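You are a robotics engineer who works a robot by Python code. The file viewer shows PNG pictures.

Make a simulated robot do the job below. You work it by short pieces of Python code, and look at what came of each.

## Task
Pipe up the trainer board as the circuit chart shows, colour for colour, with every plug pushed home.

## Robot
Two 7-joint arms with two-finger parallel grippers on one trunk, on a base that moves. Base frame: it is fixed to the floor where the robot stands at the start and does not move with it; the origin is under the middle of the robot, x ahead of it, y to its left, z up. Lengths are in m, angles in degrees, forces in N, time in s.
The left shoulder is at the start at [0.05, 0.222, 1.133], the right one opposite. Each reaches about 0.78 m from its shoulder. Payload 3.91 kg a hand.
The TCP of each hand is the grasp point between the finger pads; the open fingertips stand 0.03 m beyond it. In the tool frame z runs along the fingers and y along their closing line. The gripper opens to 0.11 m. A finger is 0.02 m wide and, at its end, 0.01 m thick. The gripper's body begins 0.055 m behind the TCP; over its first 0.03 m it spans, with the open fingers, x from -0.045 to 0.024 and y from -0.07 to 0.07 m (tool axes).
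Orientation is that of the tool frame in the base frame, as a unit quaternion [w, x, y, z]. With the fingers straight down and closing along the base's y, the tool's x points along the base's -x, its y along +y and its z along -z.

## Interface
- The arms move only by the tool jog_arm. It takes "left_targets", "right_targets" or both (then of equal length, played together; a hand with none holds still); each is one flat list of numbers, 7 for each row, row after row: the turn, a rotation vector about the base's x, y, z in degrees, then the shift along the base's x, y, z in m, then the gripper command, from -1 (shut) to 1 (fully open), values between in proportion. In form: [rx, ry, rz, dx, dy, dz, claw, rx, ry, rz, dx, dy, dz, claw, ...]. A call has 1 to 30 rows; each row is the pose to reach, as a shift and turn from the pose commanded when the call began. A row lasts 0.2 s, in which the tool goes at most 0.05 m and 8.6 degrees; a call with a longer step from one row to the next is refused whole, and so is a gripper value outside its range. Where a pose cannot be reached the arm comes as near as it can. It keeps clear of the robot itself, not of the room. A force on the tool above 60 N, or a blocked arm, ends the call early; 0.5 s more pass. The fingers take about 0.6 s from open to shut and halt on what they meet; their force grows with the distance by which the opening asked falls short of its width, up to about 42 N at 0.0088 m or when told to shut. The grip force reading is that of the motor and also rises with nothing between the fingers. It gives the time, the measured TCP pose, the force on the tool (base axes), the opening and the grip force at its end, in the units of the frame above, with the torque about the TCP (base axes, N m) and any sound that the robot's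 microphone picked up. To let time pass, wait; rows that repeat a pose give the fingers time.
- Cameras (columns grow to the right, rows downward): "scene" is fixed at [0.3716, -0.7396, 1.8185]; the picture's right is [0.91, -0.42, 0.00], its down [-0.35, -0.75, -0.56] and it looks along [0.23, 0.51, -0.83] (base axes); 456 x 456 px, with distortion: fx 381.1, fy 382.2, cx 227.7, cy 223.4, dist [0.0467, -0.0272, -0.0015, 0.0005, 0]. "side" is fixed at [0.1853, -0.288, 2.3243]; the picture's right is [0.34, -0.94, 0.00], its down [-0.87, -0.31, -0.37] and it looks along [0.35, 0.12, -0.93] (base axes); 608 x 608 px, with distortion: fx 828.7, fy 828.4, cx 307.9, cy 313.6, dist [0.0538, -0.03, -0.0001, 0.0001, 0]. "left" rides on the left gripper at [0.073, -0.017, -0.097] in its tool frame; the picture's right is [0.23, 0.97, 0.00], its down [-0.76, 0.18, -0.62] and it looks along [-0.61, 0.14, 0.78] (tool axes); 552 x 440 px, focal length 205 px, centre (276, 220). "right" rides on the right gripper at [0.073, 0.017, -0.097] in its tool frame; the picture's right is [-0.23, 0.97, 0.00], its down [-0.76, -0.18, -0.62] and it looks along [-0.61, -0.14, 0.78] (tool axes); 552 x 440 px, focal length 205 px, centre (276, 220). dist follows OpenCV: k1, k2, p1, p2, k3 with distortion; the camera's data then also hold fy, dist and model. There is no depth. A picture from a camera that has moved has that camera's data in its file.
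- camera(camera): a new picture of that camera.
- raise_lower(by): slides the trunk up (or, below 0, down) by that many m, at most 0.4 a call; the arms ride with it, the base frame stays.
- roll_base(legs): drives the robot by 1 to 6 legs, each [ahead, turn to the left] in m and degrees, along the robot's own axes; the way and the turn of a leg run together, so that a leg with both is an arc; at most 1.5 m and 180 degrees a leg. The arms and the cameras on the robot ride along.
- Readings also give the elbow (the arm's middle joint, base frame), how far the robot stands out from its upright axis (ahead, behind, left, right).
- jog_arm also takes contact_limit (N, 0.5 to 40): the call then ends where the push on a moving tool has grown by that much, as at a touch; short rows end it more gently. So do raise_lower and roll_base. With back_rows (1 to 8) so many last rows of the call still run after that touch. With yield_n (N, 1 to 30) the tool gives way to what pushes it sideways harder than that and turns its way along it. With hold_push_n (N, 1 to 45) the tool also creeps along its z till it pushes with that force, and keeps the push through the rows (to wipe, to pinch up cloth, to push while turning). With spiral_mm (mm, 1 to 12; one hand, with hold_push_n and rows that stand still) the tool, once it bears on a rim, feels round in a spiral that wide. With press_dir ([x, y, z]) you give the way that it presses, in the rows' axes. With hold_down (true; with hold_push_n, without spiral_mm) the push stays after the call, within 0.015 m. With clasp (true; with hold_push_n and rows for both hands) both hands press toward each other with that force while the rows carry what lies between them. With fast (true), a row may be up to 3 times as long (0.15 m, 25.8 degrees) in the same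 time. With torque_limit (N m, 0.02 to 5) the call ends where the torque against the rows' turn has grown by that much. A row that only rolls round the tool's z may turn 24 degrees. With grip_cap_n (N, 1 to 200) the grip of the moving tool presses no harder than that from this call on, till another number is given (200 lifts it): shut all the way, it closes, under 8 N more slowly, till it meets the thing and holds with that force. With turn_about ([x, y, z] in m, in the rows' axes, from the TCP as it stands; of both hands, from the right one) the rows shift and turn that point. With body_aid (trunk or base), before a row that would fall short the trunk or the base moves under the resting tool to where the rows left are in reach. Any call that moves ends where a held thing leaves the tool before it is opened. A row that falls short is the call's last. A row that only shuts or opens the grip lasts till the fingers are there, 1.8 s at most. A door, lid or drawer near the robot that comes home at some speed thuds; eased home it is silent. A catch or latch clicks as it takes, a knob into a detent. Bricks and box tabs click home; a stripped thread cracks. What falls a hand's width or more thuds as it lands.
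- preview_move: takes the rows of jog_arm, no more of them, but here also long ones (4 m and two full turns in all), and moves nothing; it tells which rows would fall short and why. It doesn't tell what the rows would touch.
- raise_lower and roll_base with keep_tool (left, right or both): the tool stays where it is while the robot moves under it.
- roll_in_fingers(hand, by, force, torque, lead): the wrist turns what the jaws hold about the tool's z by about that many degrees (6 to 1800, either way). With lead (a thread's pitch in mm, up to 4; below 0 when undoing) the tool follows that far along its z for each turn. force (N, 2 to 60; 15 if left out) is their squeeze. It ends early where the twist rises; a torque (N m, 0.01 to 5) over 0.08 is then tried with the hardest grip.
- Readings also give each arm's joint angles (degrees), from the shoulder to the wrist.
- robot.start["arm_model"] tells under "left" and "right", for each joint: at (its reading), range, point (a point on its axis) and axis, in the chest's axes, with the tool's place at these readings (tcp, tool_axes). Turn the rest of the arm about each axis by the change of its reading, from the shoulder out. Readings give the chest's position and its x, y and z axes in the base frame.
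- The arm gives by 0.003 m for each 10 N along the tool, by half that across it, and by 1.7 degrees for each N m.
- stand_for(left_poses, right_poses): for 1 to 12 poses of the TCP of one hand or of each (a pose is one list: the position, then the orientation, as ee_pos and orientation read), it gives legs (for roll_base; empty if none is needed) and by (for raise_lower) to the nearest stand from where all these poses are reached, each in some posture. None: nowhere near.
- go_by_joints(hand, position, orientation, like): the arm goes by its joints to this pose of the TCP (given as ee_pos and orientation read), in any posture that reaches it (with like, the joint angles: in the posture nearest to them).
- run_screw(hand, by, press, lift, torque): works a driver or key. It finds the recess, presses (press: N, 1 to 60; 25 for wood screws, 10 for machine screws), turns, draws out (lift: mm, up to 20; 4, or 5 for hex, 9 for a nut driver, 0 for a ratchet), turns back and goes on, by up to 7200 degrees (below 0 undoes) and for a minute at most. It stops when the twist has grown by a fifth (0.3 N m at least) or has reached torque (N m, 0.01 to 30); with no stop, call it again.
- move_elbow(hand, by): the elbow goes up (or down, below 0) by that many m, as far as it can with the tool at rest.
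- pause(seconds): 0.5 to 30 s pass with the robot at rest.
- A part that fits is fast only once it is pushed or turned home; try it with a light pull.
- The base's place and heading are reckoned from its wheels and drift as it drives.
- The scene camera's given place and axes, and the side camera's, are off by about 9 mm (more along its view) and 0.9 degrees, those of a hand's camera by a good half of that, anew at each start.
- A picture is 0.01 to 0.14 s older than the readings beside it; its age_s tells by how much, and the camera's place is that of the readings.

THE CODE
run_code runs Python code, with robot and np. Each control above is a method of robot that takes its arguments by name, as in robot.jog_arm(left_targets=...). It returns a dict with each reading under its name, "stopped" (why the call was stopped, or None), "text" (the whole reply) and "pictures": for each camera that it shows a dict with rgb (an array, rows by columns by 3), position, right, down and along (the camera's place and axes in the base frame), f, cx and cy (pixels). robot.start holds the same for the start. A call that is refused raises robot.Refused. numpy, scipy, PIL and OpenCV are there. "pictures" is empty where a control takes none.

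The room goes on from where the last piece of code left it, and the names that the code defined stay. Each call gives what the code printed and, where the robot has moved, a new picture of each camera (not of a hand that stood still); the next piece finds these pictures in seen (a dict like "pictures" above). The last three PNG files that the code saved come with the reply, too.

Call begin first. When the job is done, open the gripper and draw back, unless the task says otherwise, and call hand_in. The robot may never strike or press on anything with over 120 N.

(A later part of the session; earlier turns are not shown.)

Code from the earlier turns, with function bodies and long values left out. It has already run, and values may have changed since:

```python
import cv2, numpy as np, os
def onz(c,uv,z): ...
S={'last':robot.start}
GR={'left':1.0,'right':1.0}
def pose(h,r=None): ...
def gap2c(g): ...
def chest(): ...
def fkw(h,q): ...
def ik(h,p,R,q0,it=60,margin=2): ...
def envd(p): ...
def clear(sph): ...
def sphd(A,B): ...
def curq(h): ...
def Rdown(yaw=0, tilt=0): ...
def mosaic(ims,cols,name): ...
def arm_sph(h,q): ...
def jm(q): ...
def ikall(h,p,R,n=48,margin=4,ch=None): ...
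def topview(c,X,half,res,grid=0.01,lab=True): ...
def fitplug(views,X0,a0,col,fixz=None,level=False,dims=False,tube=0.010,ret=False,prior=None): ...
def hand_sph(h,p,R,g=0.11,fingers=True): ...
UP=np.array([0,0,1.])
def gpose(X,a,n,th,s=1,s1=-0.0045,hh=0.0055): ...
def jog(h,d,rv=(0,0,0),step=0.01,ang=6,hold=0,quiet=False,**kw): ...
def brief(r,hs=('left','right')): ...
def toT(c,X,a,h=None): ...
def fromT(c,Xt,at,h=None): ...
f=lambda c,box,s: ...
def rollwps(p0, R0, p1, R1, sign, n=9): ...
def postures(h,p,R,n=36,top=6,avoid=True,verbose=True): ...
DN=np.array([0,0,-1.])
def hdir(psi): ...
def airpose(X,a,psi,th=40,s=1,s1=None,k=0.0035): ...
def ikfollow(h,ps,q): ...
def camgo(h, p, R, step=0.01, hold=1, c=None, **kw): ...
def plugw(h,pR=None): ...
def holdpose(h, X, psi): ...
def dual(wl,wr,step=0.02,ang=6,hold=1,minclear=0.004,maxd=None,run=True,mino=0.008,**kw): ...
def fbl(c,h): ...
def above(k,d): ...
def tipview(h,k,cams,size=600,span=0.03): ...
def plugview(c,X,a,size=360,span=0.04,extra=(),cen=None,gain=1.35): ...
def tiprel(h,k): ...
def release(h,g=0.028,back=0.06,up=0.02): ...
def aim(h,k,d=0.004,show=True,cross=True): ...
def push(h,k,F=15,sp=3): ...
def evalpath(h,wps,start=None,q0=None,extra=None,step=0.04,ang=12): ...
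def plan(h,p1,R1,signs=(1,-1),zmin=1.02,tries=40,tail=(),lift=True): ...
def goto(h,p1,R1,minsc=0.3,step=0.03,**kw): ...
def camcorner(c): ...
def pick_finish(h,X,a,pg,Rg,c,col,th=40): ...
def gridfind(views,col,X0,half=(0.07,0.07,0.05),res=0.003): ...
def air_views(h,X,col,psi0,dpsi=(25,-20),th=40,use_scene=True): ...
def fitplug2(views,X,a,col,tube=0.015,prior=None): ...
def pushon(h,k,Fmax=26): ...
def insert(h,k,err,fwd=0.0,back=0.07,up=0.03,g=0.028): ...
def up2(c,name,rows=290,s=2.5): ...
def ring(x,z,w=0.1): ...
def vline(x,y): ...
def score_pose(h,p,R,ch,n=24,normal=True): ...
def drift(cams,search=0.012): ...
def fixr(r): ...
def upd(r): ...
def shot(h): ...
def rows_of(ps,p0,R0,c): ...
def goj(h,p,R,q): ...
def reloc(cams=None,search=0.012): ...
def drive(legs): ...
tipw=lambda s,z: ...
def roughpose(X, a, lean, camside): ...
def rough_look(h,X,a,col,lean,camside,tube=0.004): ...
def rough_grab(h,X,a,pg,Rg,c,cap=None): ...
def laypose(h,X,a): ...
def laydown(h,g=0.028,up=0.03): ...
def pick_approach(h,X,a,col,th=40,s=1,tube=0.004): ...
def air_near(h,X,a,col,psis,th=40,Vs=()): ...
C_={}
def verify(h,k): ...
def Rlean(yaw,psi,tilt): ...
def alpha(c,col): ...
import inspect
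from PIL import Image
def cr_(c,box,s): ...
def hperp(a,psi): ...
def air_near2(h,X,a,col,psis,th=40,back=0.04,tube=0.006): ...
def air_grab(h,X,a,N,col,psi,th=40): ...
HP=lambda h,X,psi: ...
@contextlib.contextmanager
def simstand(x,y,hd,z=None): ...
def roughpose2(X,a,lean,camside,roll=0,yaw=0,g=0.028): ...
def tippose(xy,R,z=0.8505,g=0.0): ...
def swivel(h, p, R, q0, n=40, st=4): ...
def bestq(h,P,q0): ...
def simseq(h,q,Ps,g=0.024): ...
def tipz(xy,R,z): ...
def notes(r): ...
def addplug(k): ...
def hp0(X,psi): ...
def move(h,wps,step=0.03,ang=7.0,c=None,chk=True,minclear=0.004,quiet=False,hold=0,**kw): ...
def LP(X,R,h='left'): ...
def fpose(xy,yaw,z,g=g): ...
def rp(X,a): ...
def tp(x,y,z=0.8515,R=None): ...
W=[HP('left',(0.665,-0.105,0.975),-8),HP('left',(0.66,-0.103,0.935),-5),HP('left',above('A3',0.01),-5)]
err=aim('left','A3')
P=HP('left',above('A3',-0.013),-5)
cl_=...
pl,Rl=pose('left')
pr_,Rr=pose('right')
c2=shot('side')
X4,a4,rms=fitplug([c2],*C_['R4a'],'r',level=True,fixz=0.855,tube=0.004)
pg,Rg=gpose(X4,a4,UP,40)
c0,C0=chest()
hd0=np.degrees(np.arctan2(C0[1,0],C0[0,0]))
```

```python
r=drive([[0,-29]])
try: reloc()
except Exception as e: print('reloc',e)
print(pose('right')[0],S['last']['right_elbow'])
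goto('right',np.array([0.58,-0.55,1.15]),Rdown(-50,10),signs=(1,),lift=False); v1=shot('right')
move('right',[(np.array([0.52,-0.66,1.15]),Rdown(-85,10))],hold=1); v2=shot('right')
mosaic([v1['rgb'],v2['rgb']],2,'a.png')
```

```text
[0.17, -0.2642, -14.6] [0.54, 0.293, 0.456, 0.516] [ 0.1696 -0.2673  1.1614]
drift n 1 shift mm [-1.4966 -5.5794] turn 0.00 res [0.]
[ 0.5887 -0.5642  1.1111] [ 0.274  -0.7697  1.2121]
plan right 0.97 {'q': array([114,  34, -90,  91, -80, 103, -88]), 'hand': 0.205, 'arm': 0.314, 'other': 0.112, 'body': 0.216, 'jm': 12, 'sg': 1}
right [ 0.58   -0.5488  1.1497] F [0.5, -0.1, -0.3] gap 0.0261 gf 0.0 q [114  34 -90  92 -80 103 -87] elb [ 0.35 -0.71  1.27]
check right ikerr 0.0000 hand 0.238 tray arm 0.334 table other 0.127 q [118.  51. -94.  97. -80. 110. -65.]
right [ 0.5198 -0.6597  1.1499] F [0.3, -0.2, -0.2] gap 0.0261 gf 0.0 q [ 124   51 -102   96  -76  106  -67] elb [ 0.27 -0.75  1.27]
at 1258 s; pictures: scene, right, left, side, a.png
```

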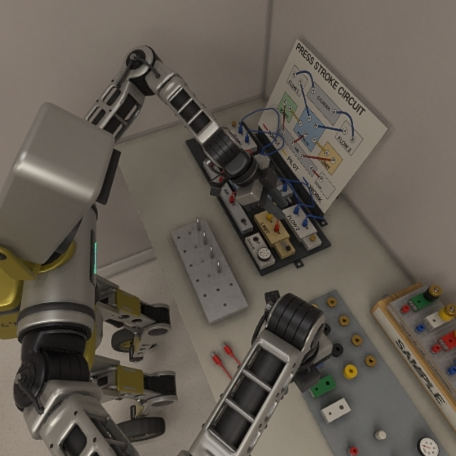

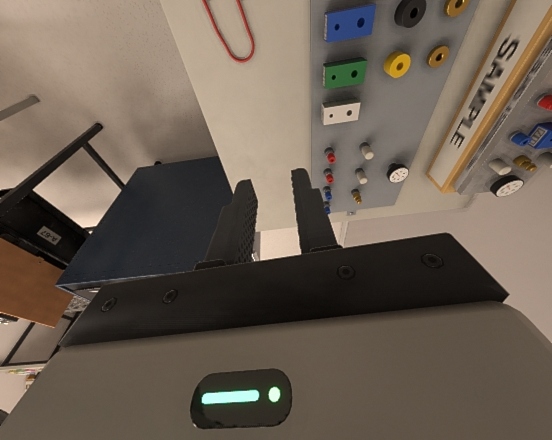

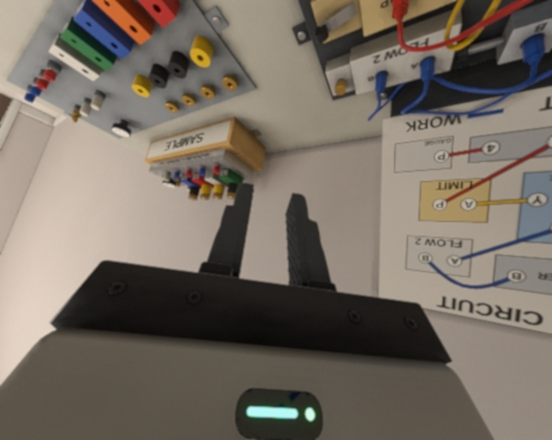

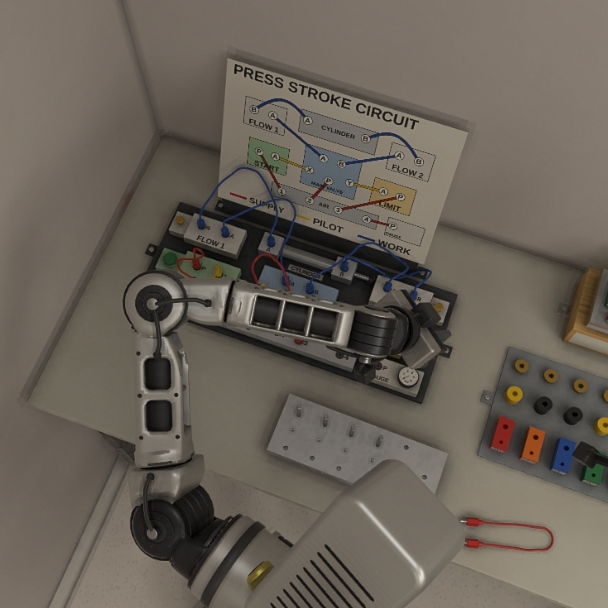

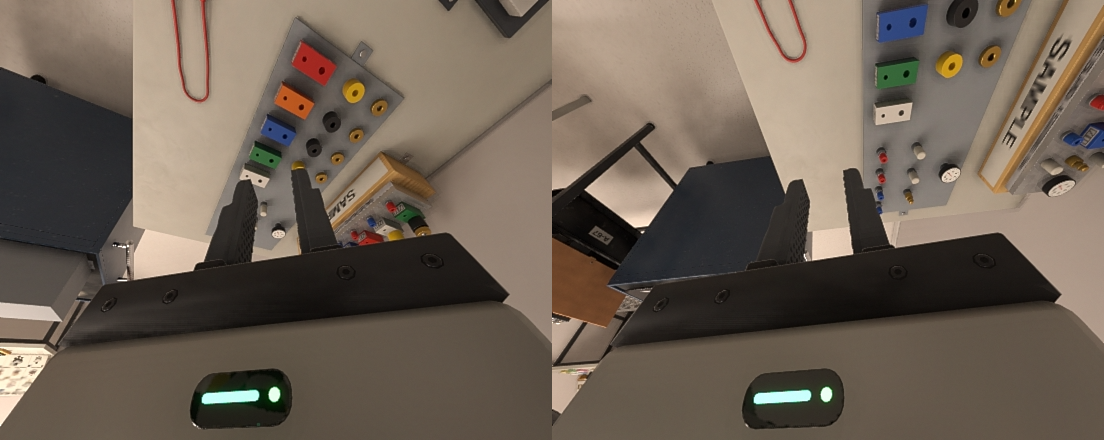

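```python
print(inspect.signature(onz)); B=[onz(v2,np.array(u,float),0.08) for u in((138,168),(216,157))]; print(B)
if max(np.ravel(b)[1] for b in B)<-1.0:
    GR['right']=gap2c(0.027)
    goto('right',pg+[0,0,0.03],Rg,zmin=1.02,step=0.025)
    A=pick_approach('right',X4,a4,'r'); print(S['last']['right_elbow'])
```

```text
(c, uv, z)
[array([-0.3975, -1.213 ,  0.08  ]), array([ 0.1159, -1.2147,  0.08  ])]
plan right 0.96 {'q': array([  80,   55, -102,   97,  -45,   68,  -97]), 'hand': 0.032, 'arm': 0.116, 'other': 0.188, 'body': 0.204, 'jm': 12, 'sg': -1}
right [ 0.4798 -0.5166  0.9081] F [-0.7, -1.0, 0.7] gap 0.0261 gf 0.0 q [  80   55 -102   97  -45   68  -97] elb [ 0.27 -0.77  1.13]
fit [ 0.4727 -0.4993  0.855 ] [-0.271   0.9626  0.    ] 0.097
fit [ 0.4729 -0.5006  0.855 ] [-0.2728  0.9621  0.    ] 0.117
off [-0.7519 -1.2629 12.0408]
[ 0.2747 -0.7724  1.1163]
at 1263 s; pictures: scene, right, side
```

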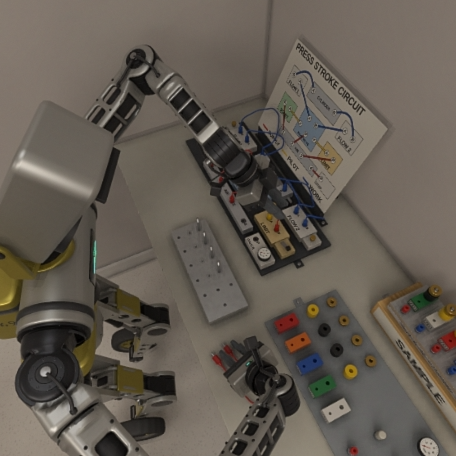

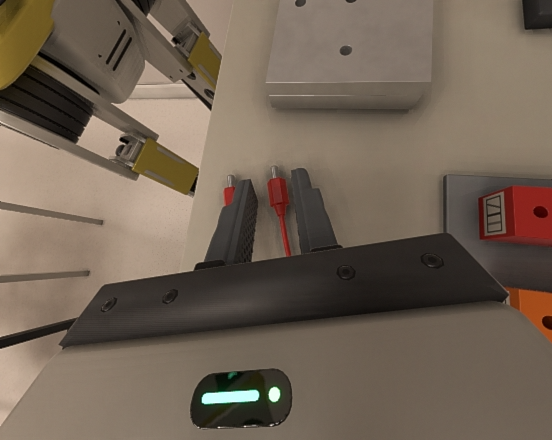

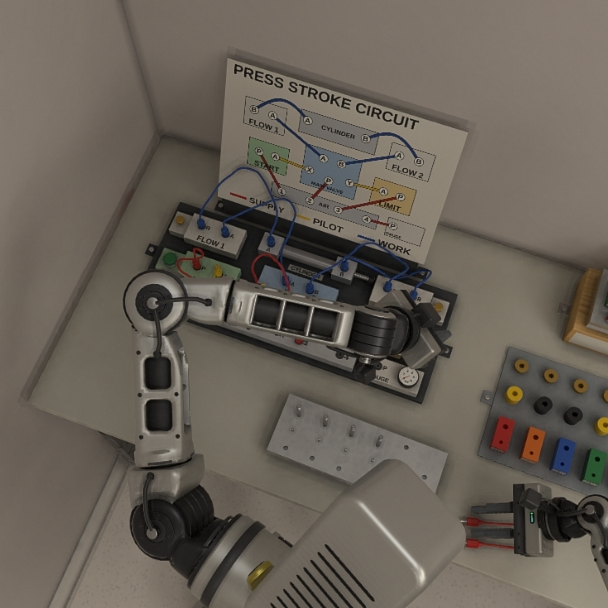

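```python
pick_finish('right',*A,'r')
```

```text
NOTE ["stopped in row 8 (right hand): the force on the tool changed by as much as was asked; the commanded pose now lies on the row's line, as far along as the tool got"]
corner [ 0.4755 -0.5042  0.8511] [ 0.4764 -0.5042  0.8501]
fit [ 0.4732 -0.5001  0.8571] [-0.2677  0.9635  0.    ] 0.09 s1 -0.0046
held [-0.0025 -0.0011  0.0297] [0.6409 0.0066 0.7676]
right [ 0.4792 -0.5204  0.9083] F [-0.1, 0.1, -0.1] gap 0.0137 gf 42.3 q [  79   56 -101   97  -46   69  -96] elb [ 0.27 -0.77  1.12]
at 1268 s; pictures: scene, right, side, a.png
```

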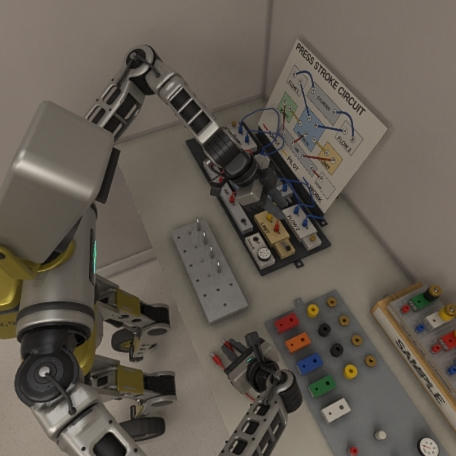

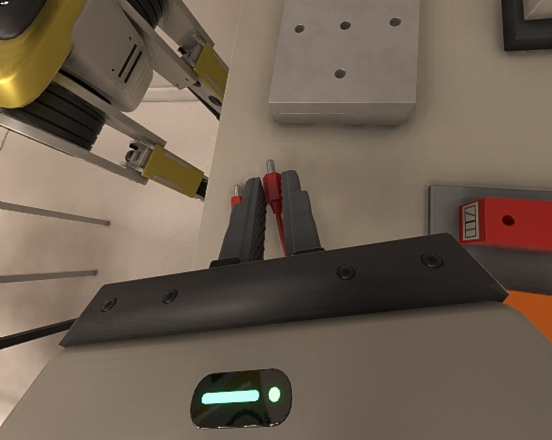

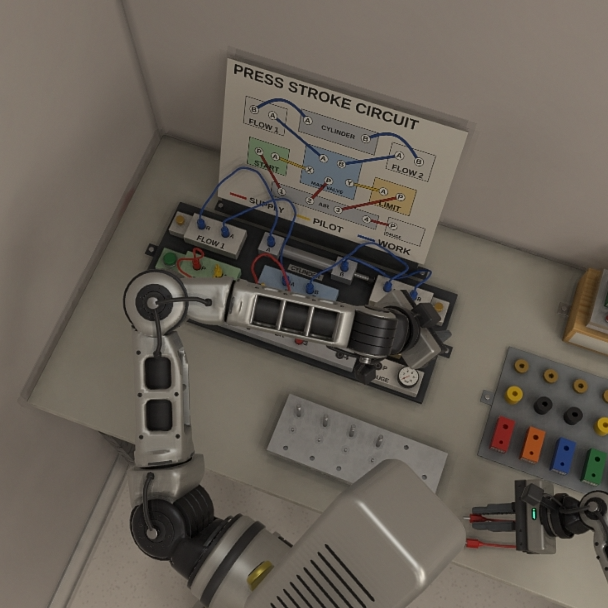

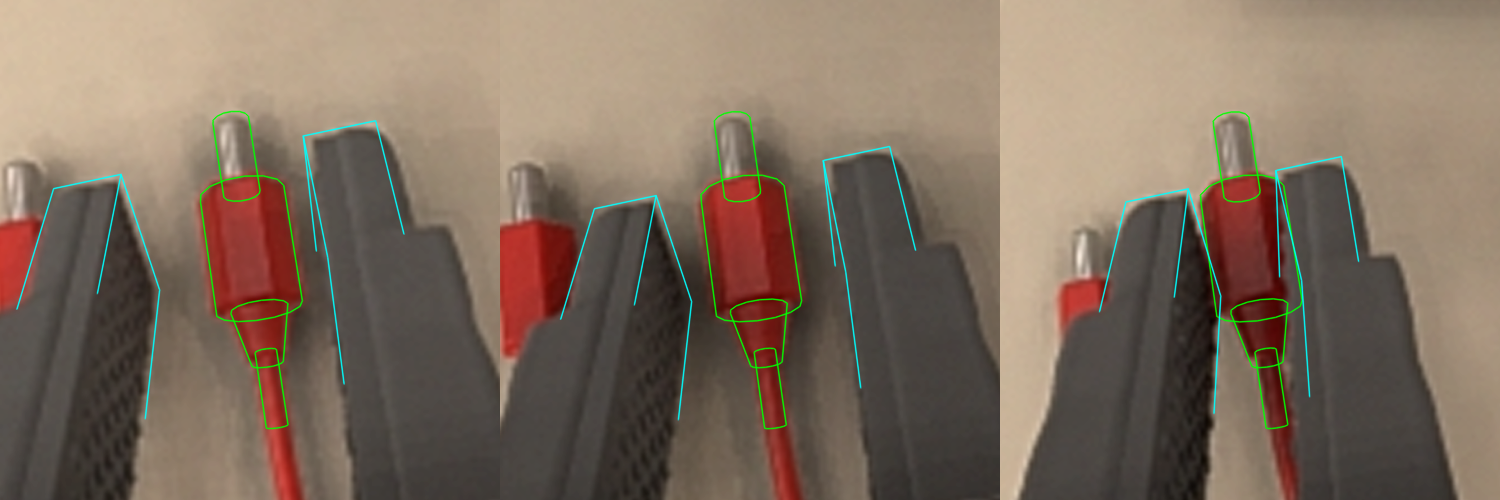

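```python
p,R=pose('right')
W=[(np.array([0.495,-0.52,1.0]),Rlean(275,95,50)),(np.array([0.52,-0.52,1.11]),Rlean(255,75,50)),(np.array([0.545,-0.52,1.22]),Rlean(235,55,50)),(np.array([0.59,-0.51,1.31]),Rlean(205,25,48))]
o,q=simseq('right',curq('right'),W); print(o,q)
r=move('right',W,step=0.014,hold=1)
r=drive([[0,22]]); print(pose('left')[0],pose('right')[0],clear(arm_sph('left',curq('left'))))
move('left',[(np.array([0.66,-0.04,1.12]),Rdown(-20,40))],quiet=True)
goto('right',np.array([0.65,-0.22,1.31]),Rdown(42,38),signs=(-1,),step=0.015,lift=False)
upd(robot.pause(seconds=2.0))
try: reloc()
except Exception as e: print('reloc',e)
cs=[shot('scene'),shot('side'),shot('right')]
X,sc=gridfind(cs,'r',plugw('right')[0]+[0.05,-0.01,-0.21],half=(0.07,0.07,0.05)); print(plugw('right'),X,sc)
```

```text
[(0.0, 0.14, 38), (0.0, 0.236, 33), (0.0, 0.323, 33), (0.0, 0.342, 33)] [136.5894  45.946  -97.0394  97.8322 -66.9469  65.0748  17.4189]
check right ikerr 0.0000 hand 0.047 table arm 0.131 tray other 0.133 q [137.  46. -97.  98. -67.  65.  17.]
right [ 0.5888 -0.5084  1.3097] F [0.1, -1.1, -0.1] gap 0.0137 gf 41.7 q [134  47 -94  99 -69  66  19] elb [ 0.26 -0.74  1.32]
[0.1732, -0.2653, 7.2] [0.539, 0.293, 0.456, 0.49] [ 0.1676 -0.272   1.1659]
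[ 0.6612 -0.1285  1.1291] [ 0.6471 -0.3357  1.3093] (0.1056671147135161, 'lwall')
plan right 0.95 {'q': array([ 126,   21,  -83,   80,  -77,   81, -149]), 'hand': 0.319, 'arm': 0.304, 'other': 0.129, 'body': 0.167, 'jm': 23, 'sg': -1}
right [ 0.6499 -0.2208  1.3094] F [0.6, -0.9, 0.1] gap 0.0137 gf 42.0 q [ 126   21  -83   80  -78   81 -149] elb [ 0.48 -0.55  1.34]
reloc matmul: Input operand 1 has a mismatch in its core dimension 0, with gufunc signature (n?,k),(k,m?)->(n?,m?) (size 2 is different from 0)
(array([ 0.665 , -0.2073,  1.2872]), array([-0.0244, -0.0228, -0.9994])) [ 0.708  -0.2273  1.1052] 0.34265623506845916
at 1288 s; pictures: scene, right, left, side
```

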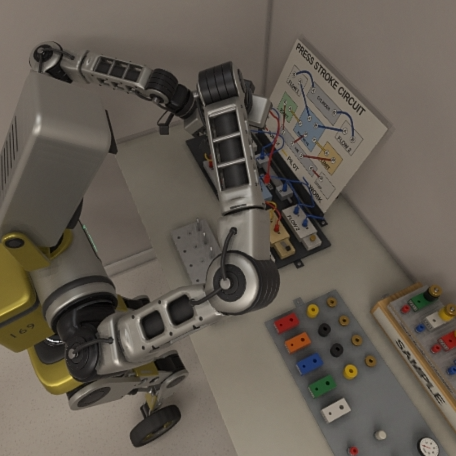

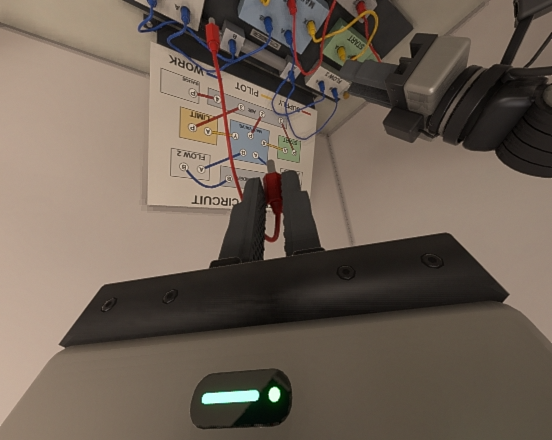

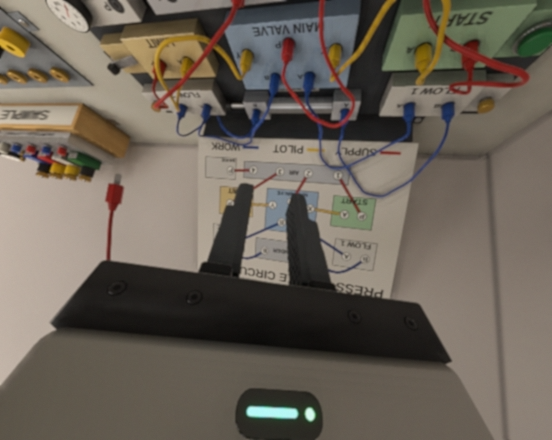

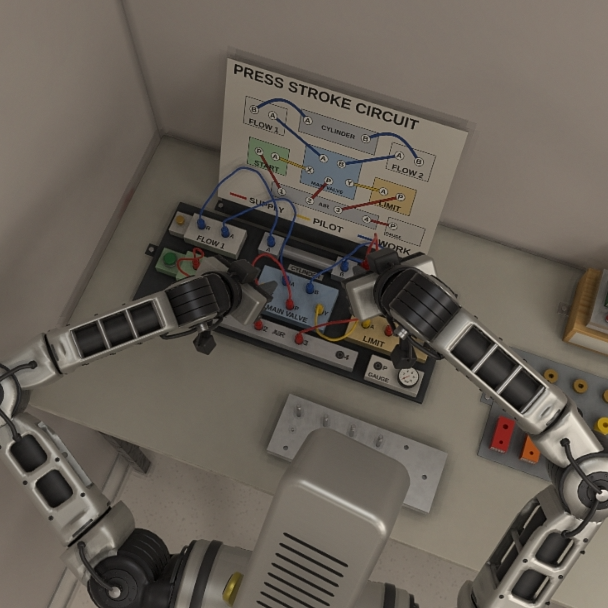

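```python
move('right',[(np.array([0.64,-0.215,1.31]),Rdown(42,22))],step=0.01,ang=2.5,hold=1); upd(robot.pause(seconds=2.0))
cs=[shot('scene'),shot('left'),shot('right')]
X,sc=gridfind(cs,'r',np.array([0.71,-0.22,1.085]),half=(0.06,0.06,0.05)); print(X,sc)
GR['left']=gap2c(0.045)
X,a,Vs=air_views('left',X,'r',-30,dpsi=(24,),use_scene=True)
X,a,rms=fitplug2(Vs,X,DN,'r',tube=0.008); print(X,a,rms)
mosaic([plugview(c,X,a,400) for c in Vs],2,'a.png')
for psi in(-40,-22,0):
    p,R=airpose(X,a,psi,40); print(psi,evalpath('left',[(p-0.04*hperp(a,psi),R),(p,R)]))
```

```text
check right ikerr 0.0000 hand 0.314 bwall arm 0.304 table other 0.121 q [ 128.   10.  -84.   63.  -69.   96. -156.]
right [ 0.6394 -0.2164  1.3107] F [-0.7, -0.9, 0.1] gap 0.0137 gf 41.5 q [ 128   10  -84   62  -70   97 -156] elb [ 0.48 -0.49  1.35]
[ 0.701 -0.214  1.086] 0.864481007074393
plan left 0.99 {'q': array([ 122,   42, -106,  121,  -95,   54, -132]), 'hand': 0.158, 'arm': 0.056, 'other': 0.088, 'body': 0.163, 'jm': 23, 'sg': 1}
left [ 0.6015 -0.1562  1.118 ] F [-0.5, 0.4, 0.8] gap 0.0451 gf 0.0 q [ 122   42 -106  121  -95   54 -133] elb [0.37 0.16 1.29]
grid [ 0.7   -0.212  1.087] 0.7348081012688822
[ 0.701  -0.214   1.0825] [-0.218  -0.0311 -0.9755] 0.28352155785175837
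[ 0.701  -0.214   1.0828] [-0.121  -0.0435 -0.9917] 0.1487771254249627
-40 (np.float64(0.9641316153496121), {'q': array([ 111,   27, -102,   90,  -76,   51, -162]), 'hand': 0.157, 'arm': 0.117, 'other': 0.036, 'body': 0.157, 'jm': 10})
-22 (np.float64(0.39733742526164745), {'q': array([ 115,   23, -105,   94,  -88,   55, -133]), 'hand': 0.159, 'arm': 0.142, 'other': 0.015, 'body': 0.159, 'jm': 32})
0 (np.float64(-0.01288767602246557), {'q': array([ 118,   15, -107,   92,  -94,   66, -106]), 'hand': 0.163, 'arm': 0.182, 'other': 0.0, 'body': 0.149, 'jm': 34})
at 1297 s; pictures: scene, right, left, side, a.png
```

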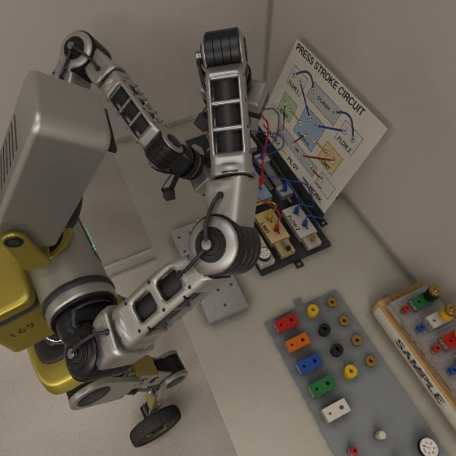

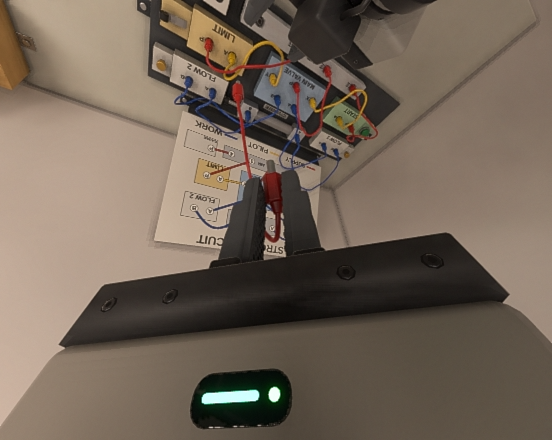

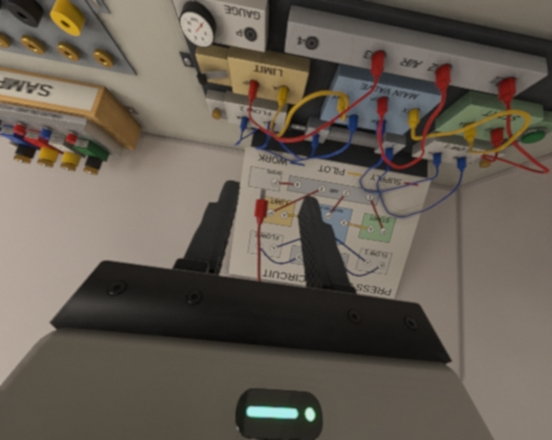

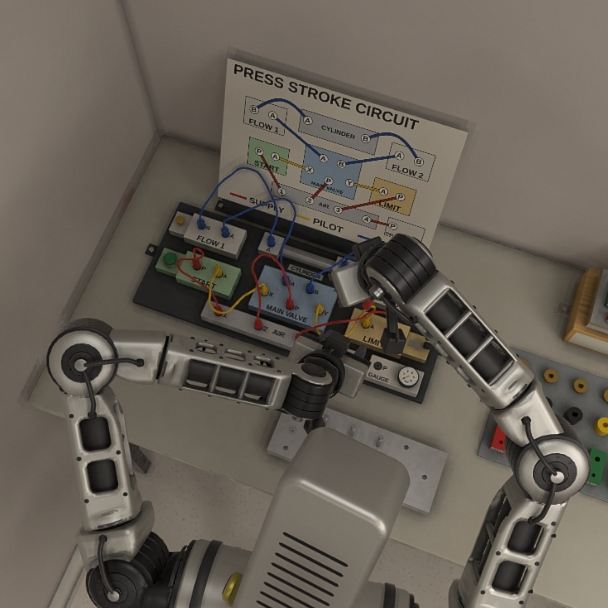

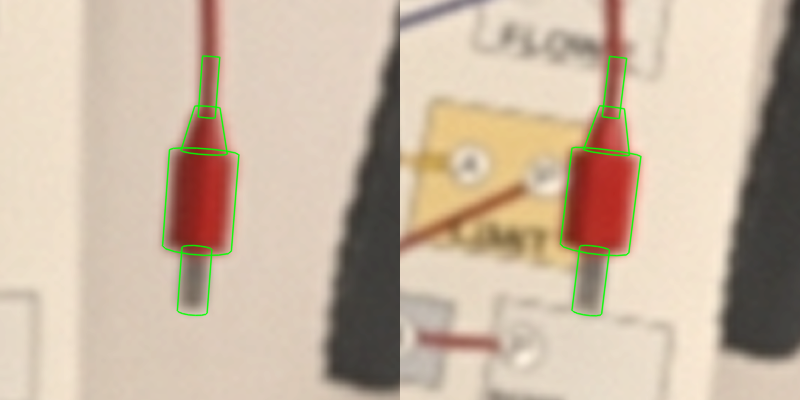

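```python
N=[]
for psi,th,bk in ((-4,48,0.05),(-42,44,0.04)):
    p,R=airpose(X,DN,psi,th); move('left',[(p-bk*hdir(psi),R)],hold=2,step=0.02); N.append(shot('left'))
for i in range(2): X,a,rms=fitplug2(N+Vs,X,a,'r',tube=0.008); print(X,a,rms)
mosaic([plugview(c,X,a,400) for c in N],2,'a.png')
p,R=airpose(X,a,-37,42); print(evalpath('left',[(p-0.04*hperp(a,-37),R),(p,R)]))
qq=ik('left',p,R,curq('left'))[0]; Xr,ar=plugw('right'); d=sphd(np.vstack([hand_sph('left',p,R,0.045),arm_sph('left',qq)]),np.array([np.r_[Xr+ar*0.018,0.004]])); print(d)
if d>0.012: air_grab('left',X,a,N,'r',-37,th=42)
```

```text
check left ikerr 0.0000 hand 0.156 pegs arm 0.177 lwall other 0.088 q [ 123.   20. -111.  116. -116.   66.  -84.]
left [ 0.6321 -0.2104  1.1044] F [-0.1, -0.5, -0.6] gap 0.0451 gf 0.0 q [ 123   20 -110  116 -115   66  -86] elb [0.42 0.07 1.32]
check left ikerr 0.0001 hand 0.159 pegs arm 0.107 lwall other 0.089 q [ 118.   37. -111.  108.  -87.   39. -155.]
left [ 0.6594 -0.1765  1.1045] F [1.3, 0.4, -0.2] gap 0.0451 gf 0.0 q [ 118   37 -110  108  -88   40 -154] elb [0.39 0.14 1.28]
[ 0.7023 -0.215   1.0834] [-0.1136 -0.0419 -0.9926] 0.1508313963514315
[ 0.7023 -0.215   1.0834] [-0.1125 -0.0424 -0.9927] 0.1521049964922064
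(np.float64(0.9900388694053779), {'q': array([ 115,   27, -108,   93,  -77,   46, -156]), 'hand': 0.158, 'arm': 0.12, 'other': 0.038, 'body': 0.21, 'jm': 16})
0.03345909207612567
off [ 1.0264 -0.4219  1.3646] [ 0.703  -0.2157  1.0835] [-0.0983 -0.0446 -0.9942] 0.11144045529446618
held [ 0.0034 -0.0004  0.0279] [0.6644 0.0078 0.7473] 0.122 corner s 0.0059
left [ 0.6933 -0.2041  1.1063] F [0.2, -0.2, 0.7] gap 0.013 gf 41.7 q [ 115   27 -107   93  -78   46 -156] elb [0.43 0.1  1.27]
at 1303 s; pictures: scene, left, side, a.png, b.png
```

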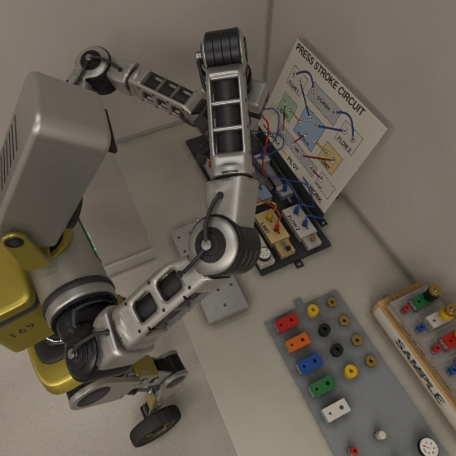

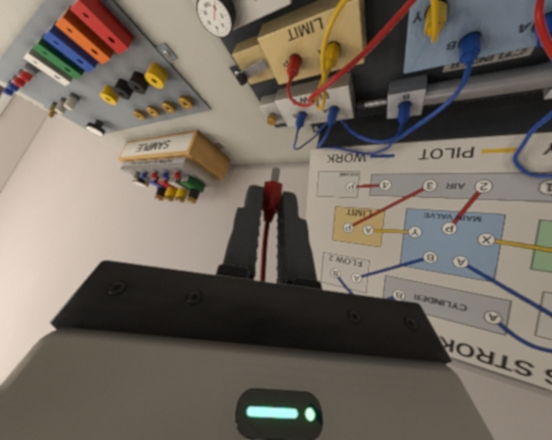

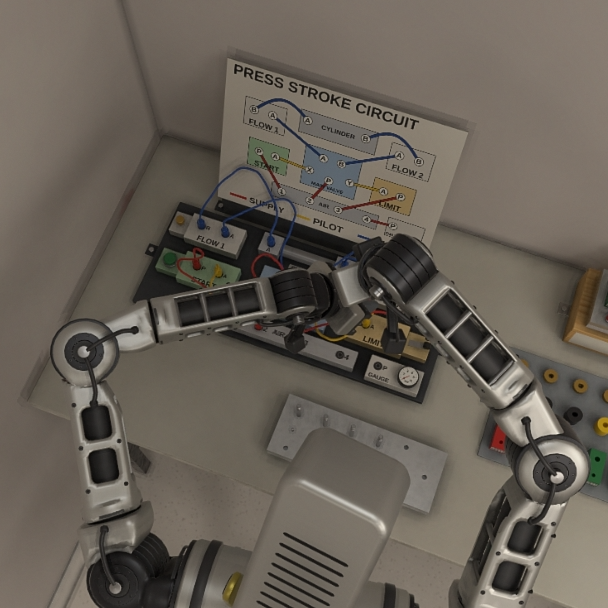

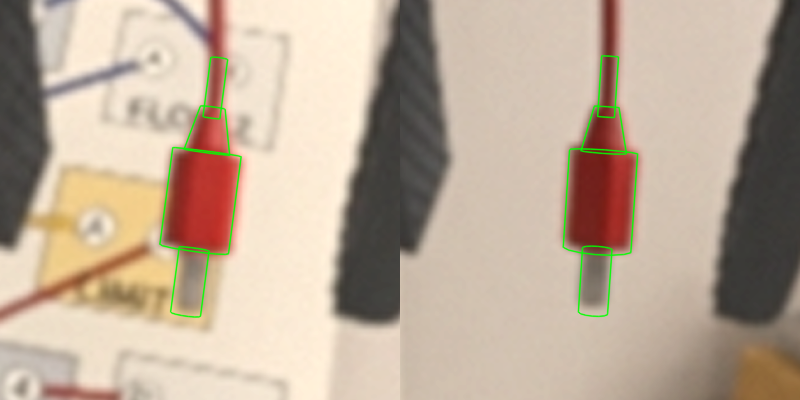

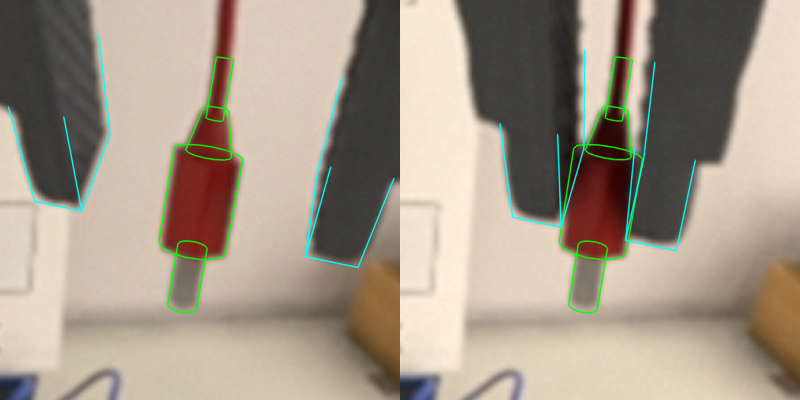

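```python
WR=[HP('right',(0.655,-0.265,1.28),42),HP('right',(0.655,-0.33,1.21),45),HP('right',(0.665,-0.345,1.11),48),HP('right',(0.67,-0.335,1.03),50),HP('right',(0.672,-0.325,0.99),50)]
WL=[HP('left',(0.725,-0.21,1.10),-37),HP('left',(0.74,-0.19,1.10),-38),HP('left',(0.71,-0.175,1.07),-40),HP('left',(0.655,-0.17,1.01),-42),HP('left',(0.65,-0.168,0.96),-42)]
r=dual(WL,WR,step=0.016,maxd=0.218)
try: reloc()
except Exception as e: print('reloc',e)
```

```text
dual ikerr 0.0001 hand 0.060 left pA3 arm 0.095 left lwall between 0.043 dist [0.205 0.161] [ 106   40 -118  113 -111   32 -142] [  94   55  -97  117 -106   49 -155]
left [ 0.6369 -0.1584  0.9825] F [1.4, -0.8, 0.2] gap 0.013 gf 41.5 q [ 106   40 -118  113 -112   32 -142] elb [0.4  0.16 1.22]
right [ 0.6584 -0.3404  1.0102] F [-0.4, 0.3, -0.1] gap 0.0137 gf 41.6 q [  93   54  -96  117 -106   49 -154] elb [ 0.46 -0.69  1.17]
drift n 4 shift mm [2.5079 5.0677] turn 0.09 res [1.  0.5 0.6 1.2]
at 1310 s; pictures: scene, right, left, side
```

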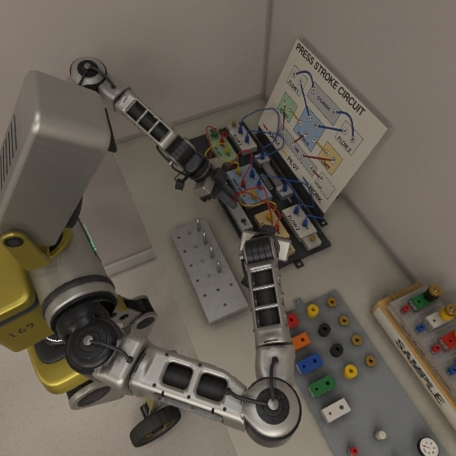

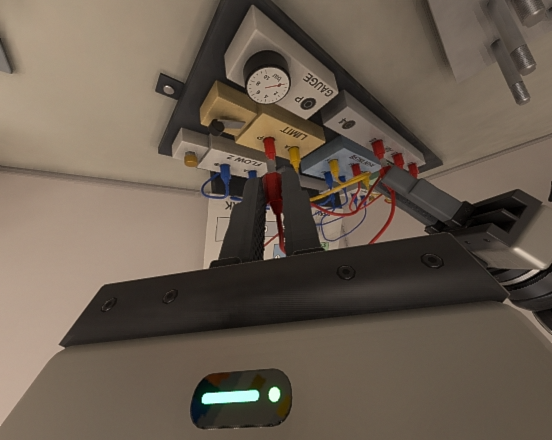

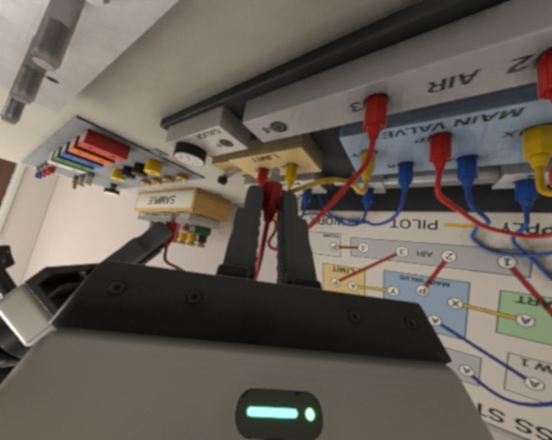

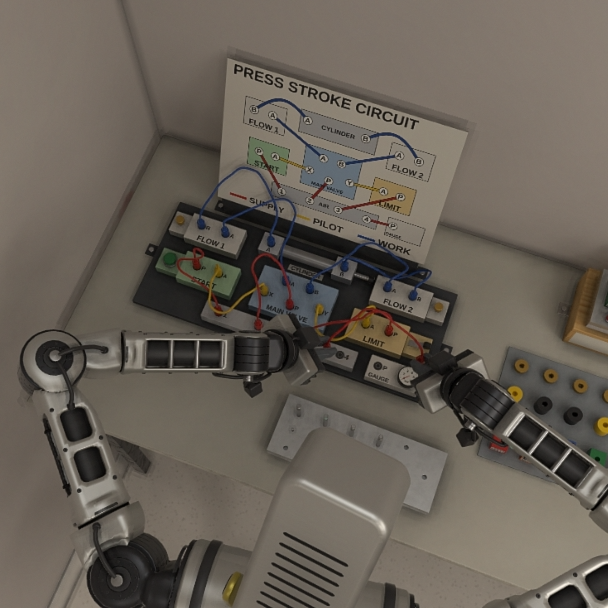

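```python
for psi in(-42,-48):
    P=HP('left',above('A4',-0.013),psi)
    print(psi,[clear(hand_sph('left',P[0]-d*P[1][:,2]+[0,0,u],P[1],0.013,fingers=False)) for d,u in((0,0),(0.02,0),(0.04,0.02),(0.06,0.04))])
r=move('left',[HP('left',(0.657,-0.169,0.93),-44),HP('left',above('A4',0.01),-44)],step=0.008,hold=1,contact_limit=4)
err=aim('left','A4')
```

```text
-42 [(0.025211716566947203, 'pegs'), (0.027258478046178067, 'pegs'), (0.055797293695334746, 'pegs'), (0.089436618536023, 'pegs')]
-48 [(0.025852261916506292, 'pegs'), (0.02829574844875166, 'pegs'), (0.05638505035777375, 'pegs'), (0.08975760451252457, 'pegs')]
check left ikerr 0.0002 hand 0.028 board arm 0.091 lwall other 0.102 q [  99.   34. -118.  105. -115.   28. -143.]
left [ 0.6599 -0.1713  0.9409] F [-1.0, 1.0, -1.1] gap 0.013 gf 42.4 q [ 100   33 -120  105 -114   27 -143] elb [0.43 0.14 1.2 ]
port seen off [-0.9494 -1.3696  0.    ] 0.46
shift [-1.1859 -0.1878 -5.2019] axis [ 0.0006  0.0005 -1.    ]
at 1312 s; pictures: scene, left, side, a.png
```

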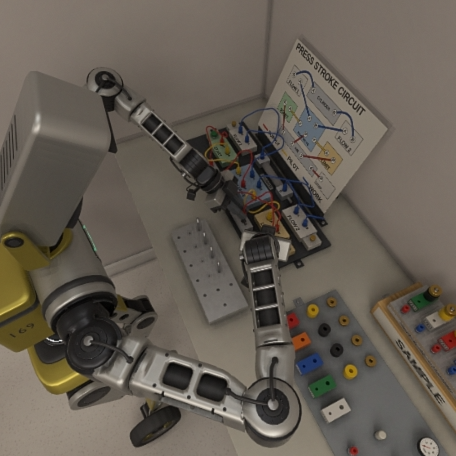

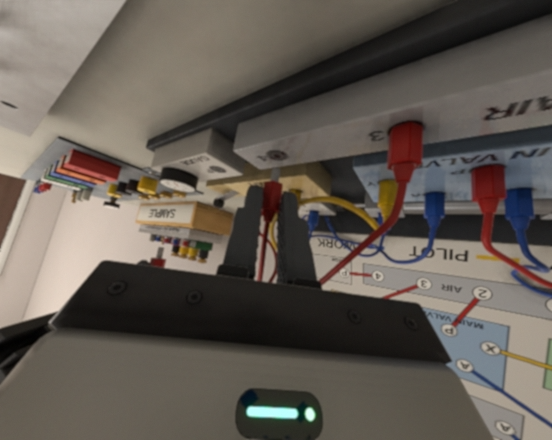

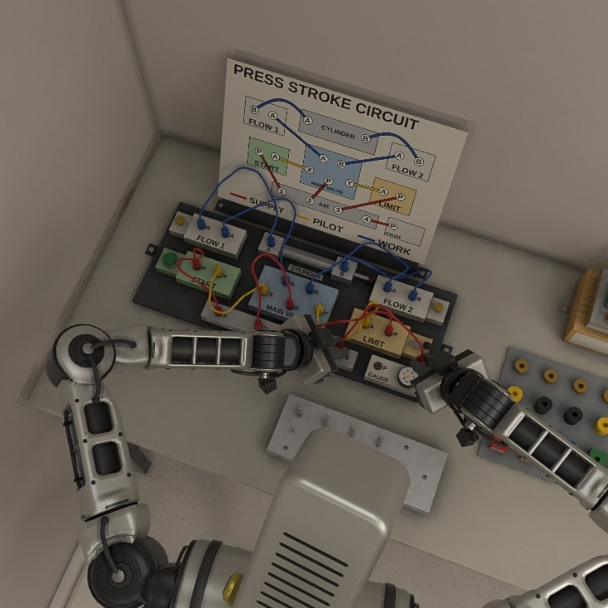

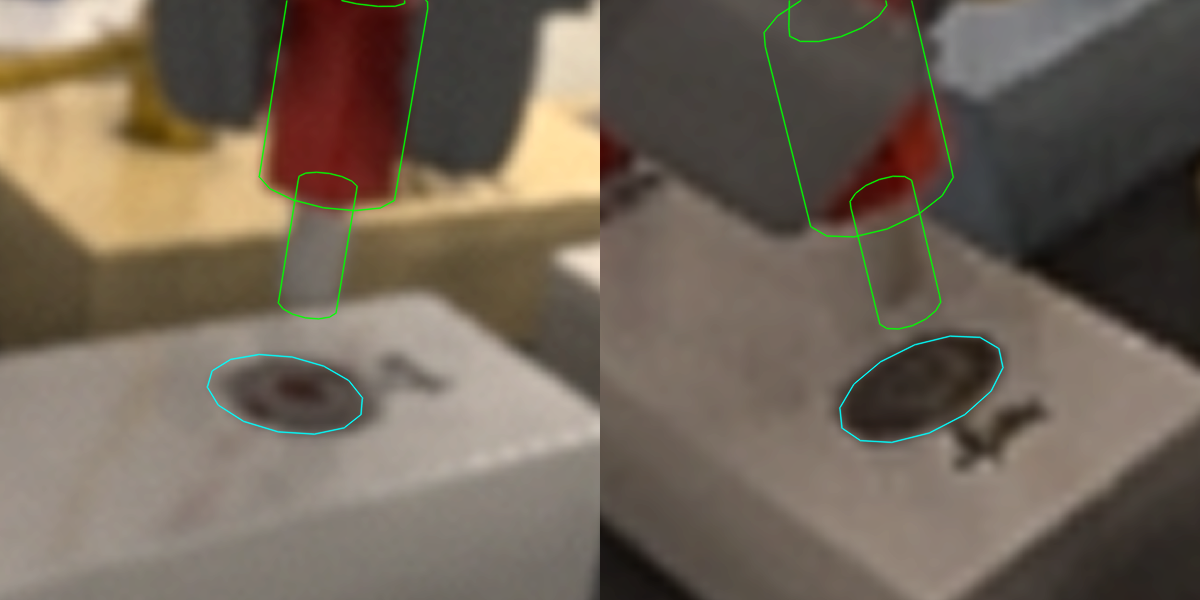

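```python
insert('left','A4',err,fwd=0.0,back=0.06,up=0.04,g=0.026); addplug('A4')
c2=shot('side'); Image.fromarray(topview(c2,np.array([0.68,-0.28,0.895]),0.07,0.0002)).save('a.png')
```

```text
start [-0.1298  0.0364  4.1669]
NOTE ['the left tool went since the first touch: [-0.0004, 0.0003, -0.0081]', 'heard: snap', 'stopped in row 10 (left hand): it sank and bears again, or is held from two sides; the commanded pose is now the measured one']
after push [  0.2317  -0.6834 -13.3196] [-2.0, 1.0, 2.6] 0.0122
verify A4: depth -13.3, pushed -13.3 at 14.8 N, pulled -13.4 at -2.3 N
at 1326 s; pictures: scene, left, side, a.png
```

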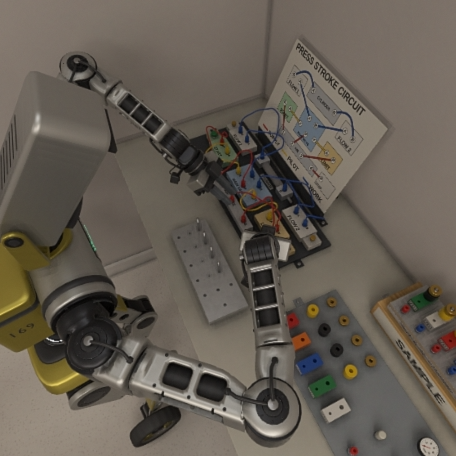

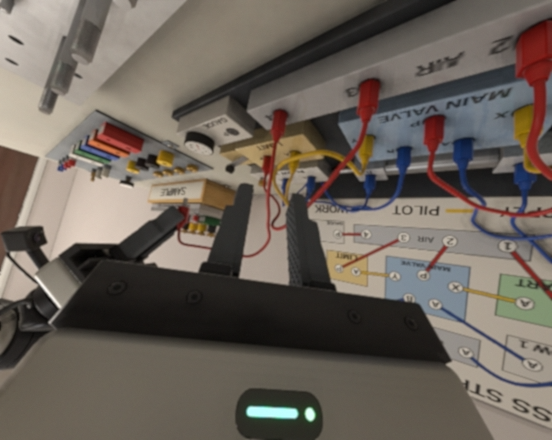

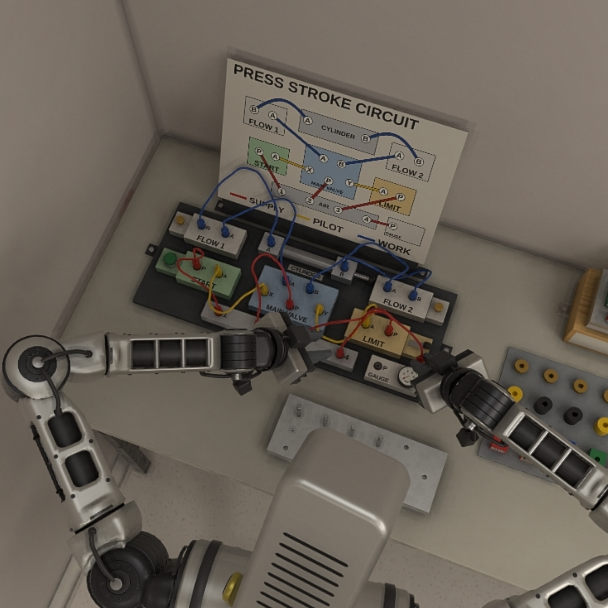

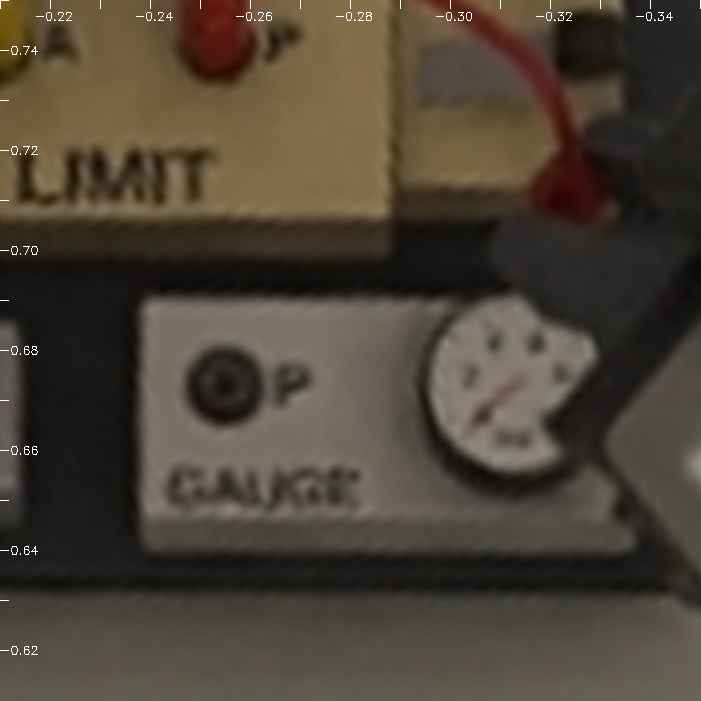

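```python
pl,Rl=pose('left'); move('left',[(pl+[0,0.025,0.035],Rl)],quiet=True)
for psi in(44,48,52):
    P=HP('right',above('GP',-0.013),psi); hs=hand_sph('right',*P,0.024); D=envd(hs[:,:3])
    print(psi,'dial %.3f'%(D['ctlR']-hs[:,3]).min(),[round(clear(hand_sph('right',P[0]-d*P[1][:,2]+[0,0,u],P[1],0.013,fingers=False))[0],3) for d,u in((0,0),(0.02,0),(0.04,0.02),(0.06,0.04))])
r=move('right',[HP('right',(0.665,-0.28,0.965),49),HP('right',(0.668,-0.262,0.935),48),HP('right',above('GP',0.01),48)],step=0.008,hold=1,contact_limit=4)
err=aim('right','GP')
```

```text
44 dial 0.005 [0.021, 0.029, 0.057, 0.091]
48 dial 0.005 [0.027, 0.03, 0.057, 0.091]
52 dial 0.005 [0.028, 0.031, 0.058, 0.091]
check right ikerr 0.0002 hand 0.018 ctlR arm 0.110 pegs other 0.105 q [  84.   41.  -99.  111. -125.   47. -138.]
right [ 0.662  -0.2725  0.9381] F [-0.1, 0.3, 0.2] gap 0.0137 gf 41.9 q [  83   41  -98  111 -125   47 -139] elb [ 0.5  -0.64  1.13]
port seen off [1.0222 2.0301 0.    ] 0.83
shift [-0.249   2.3043 -5.2215] axis [ 0.0024  0.0033 -1.    ]
at 1331 s; pictures: scene, right, left, side, a.png
```

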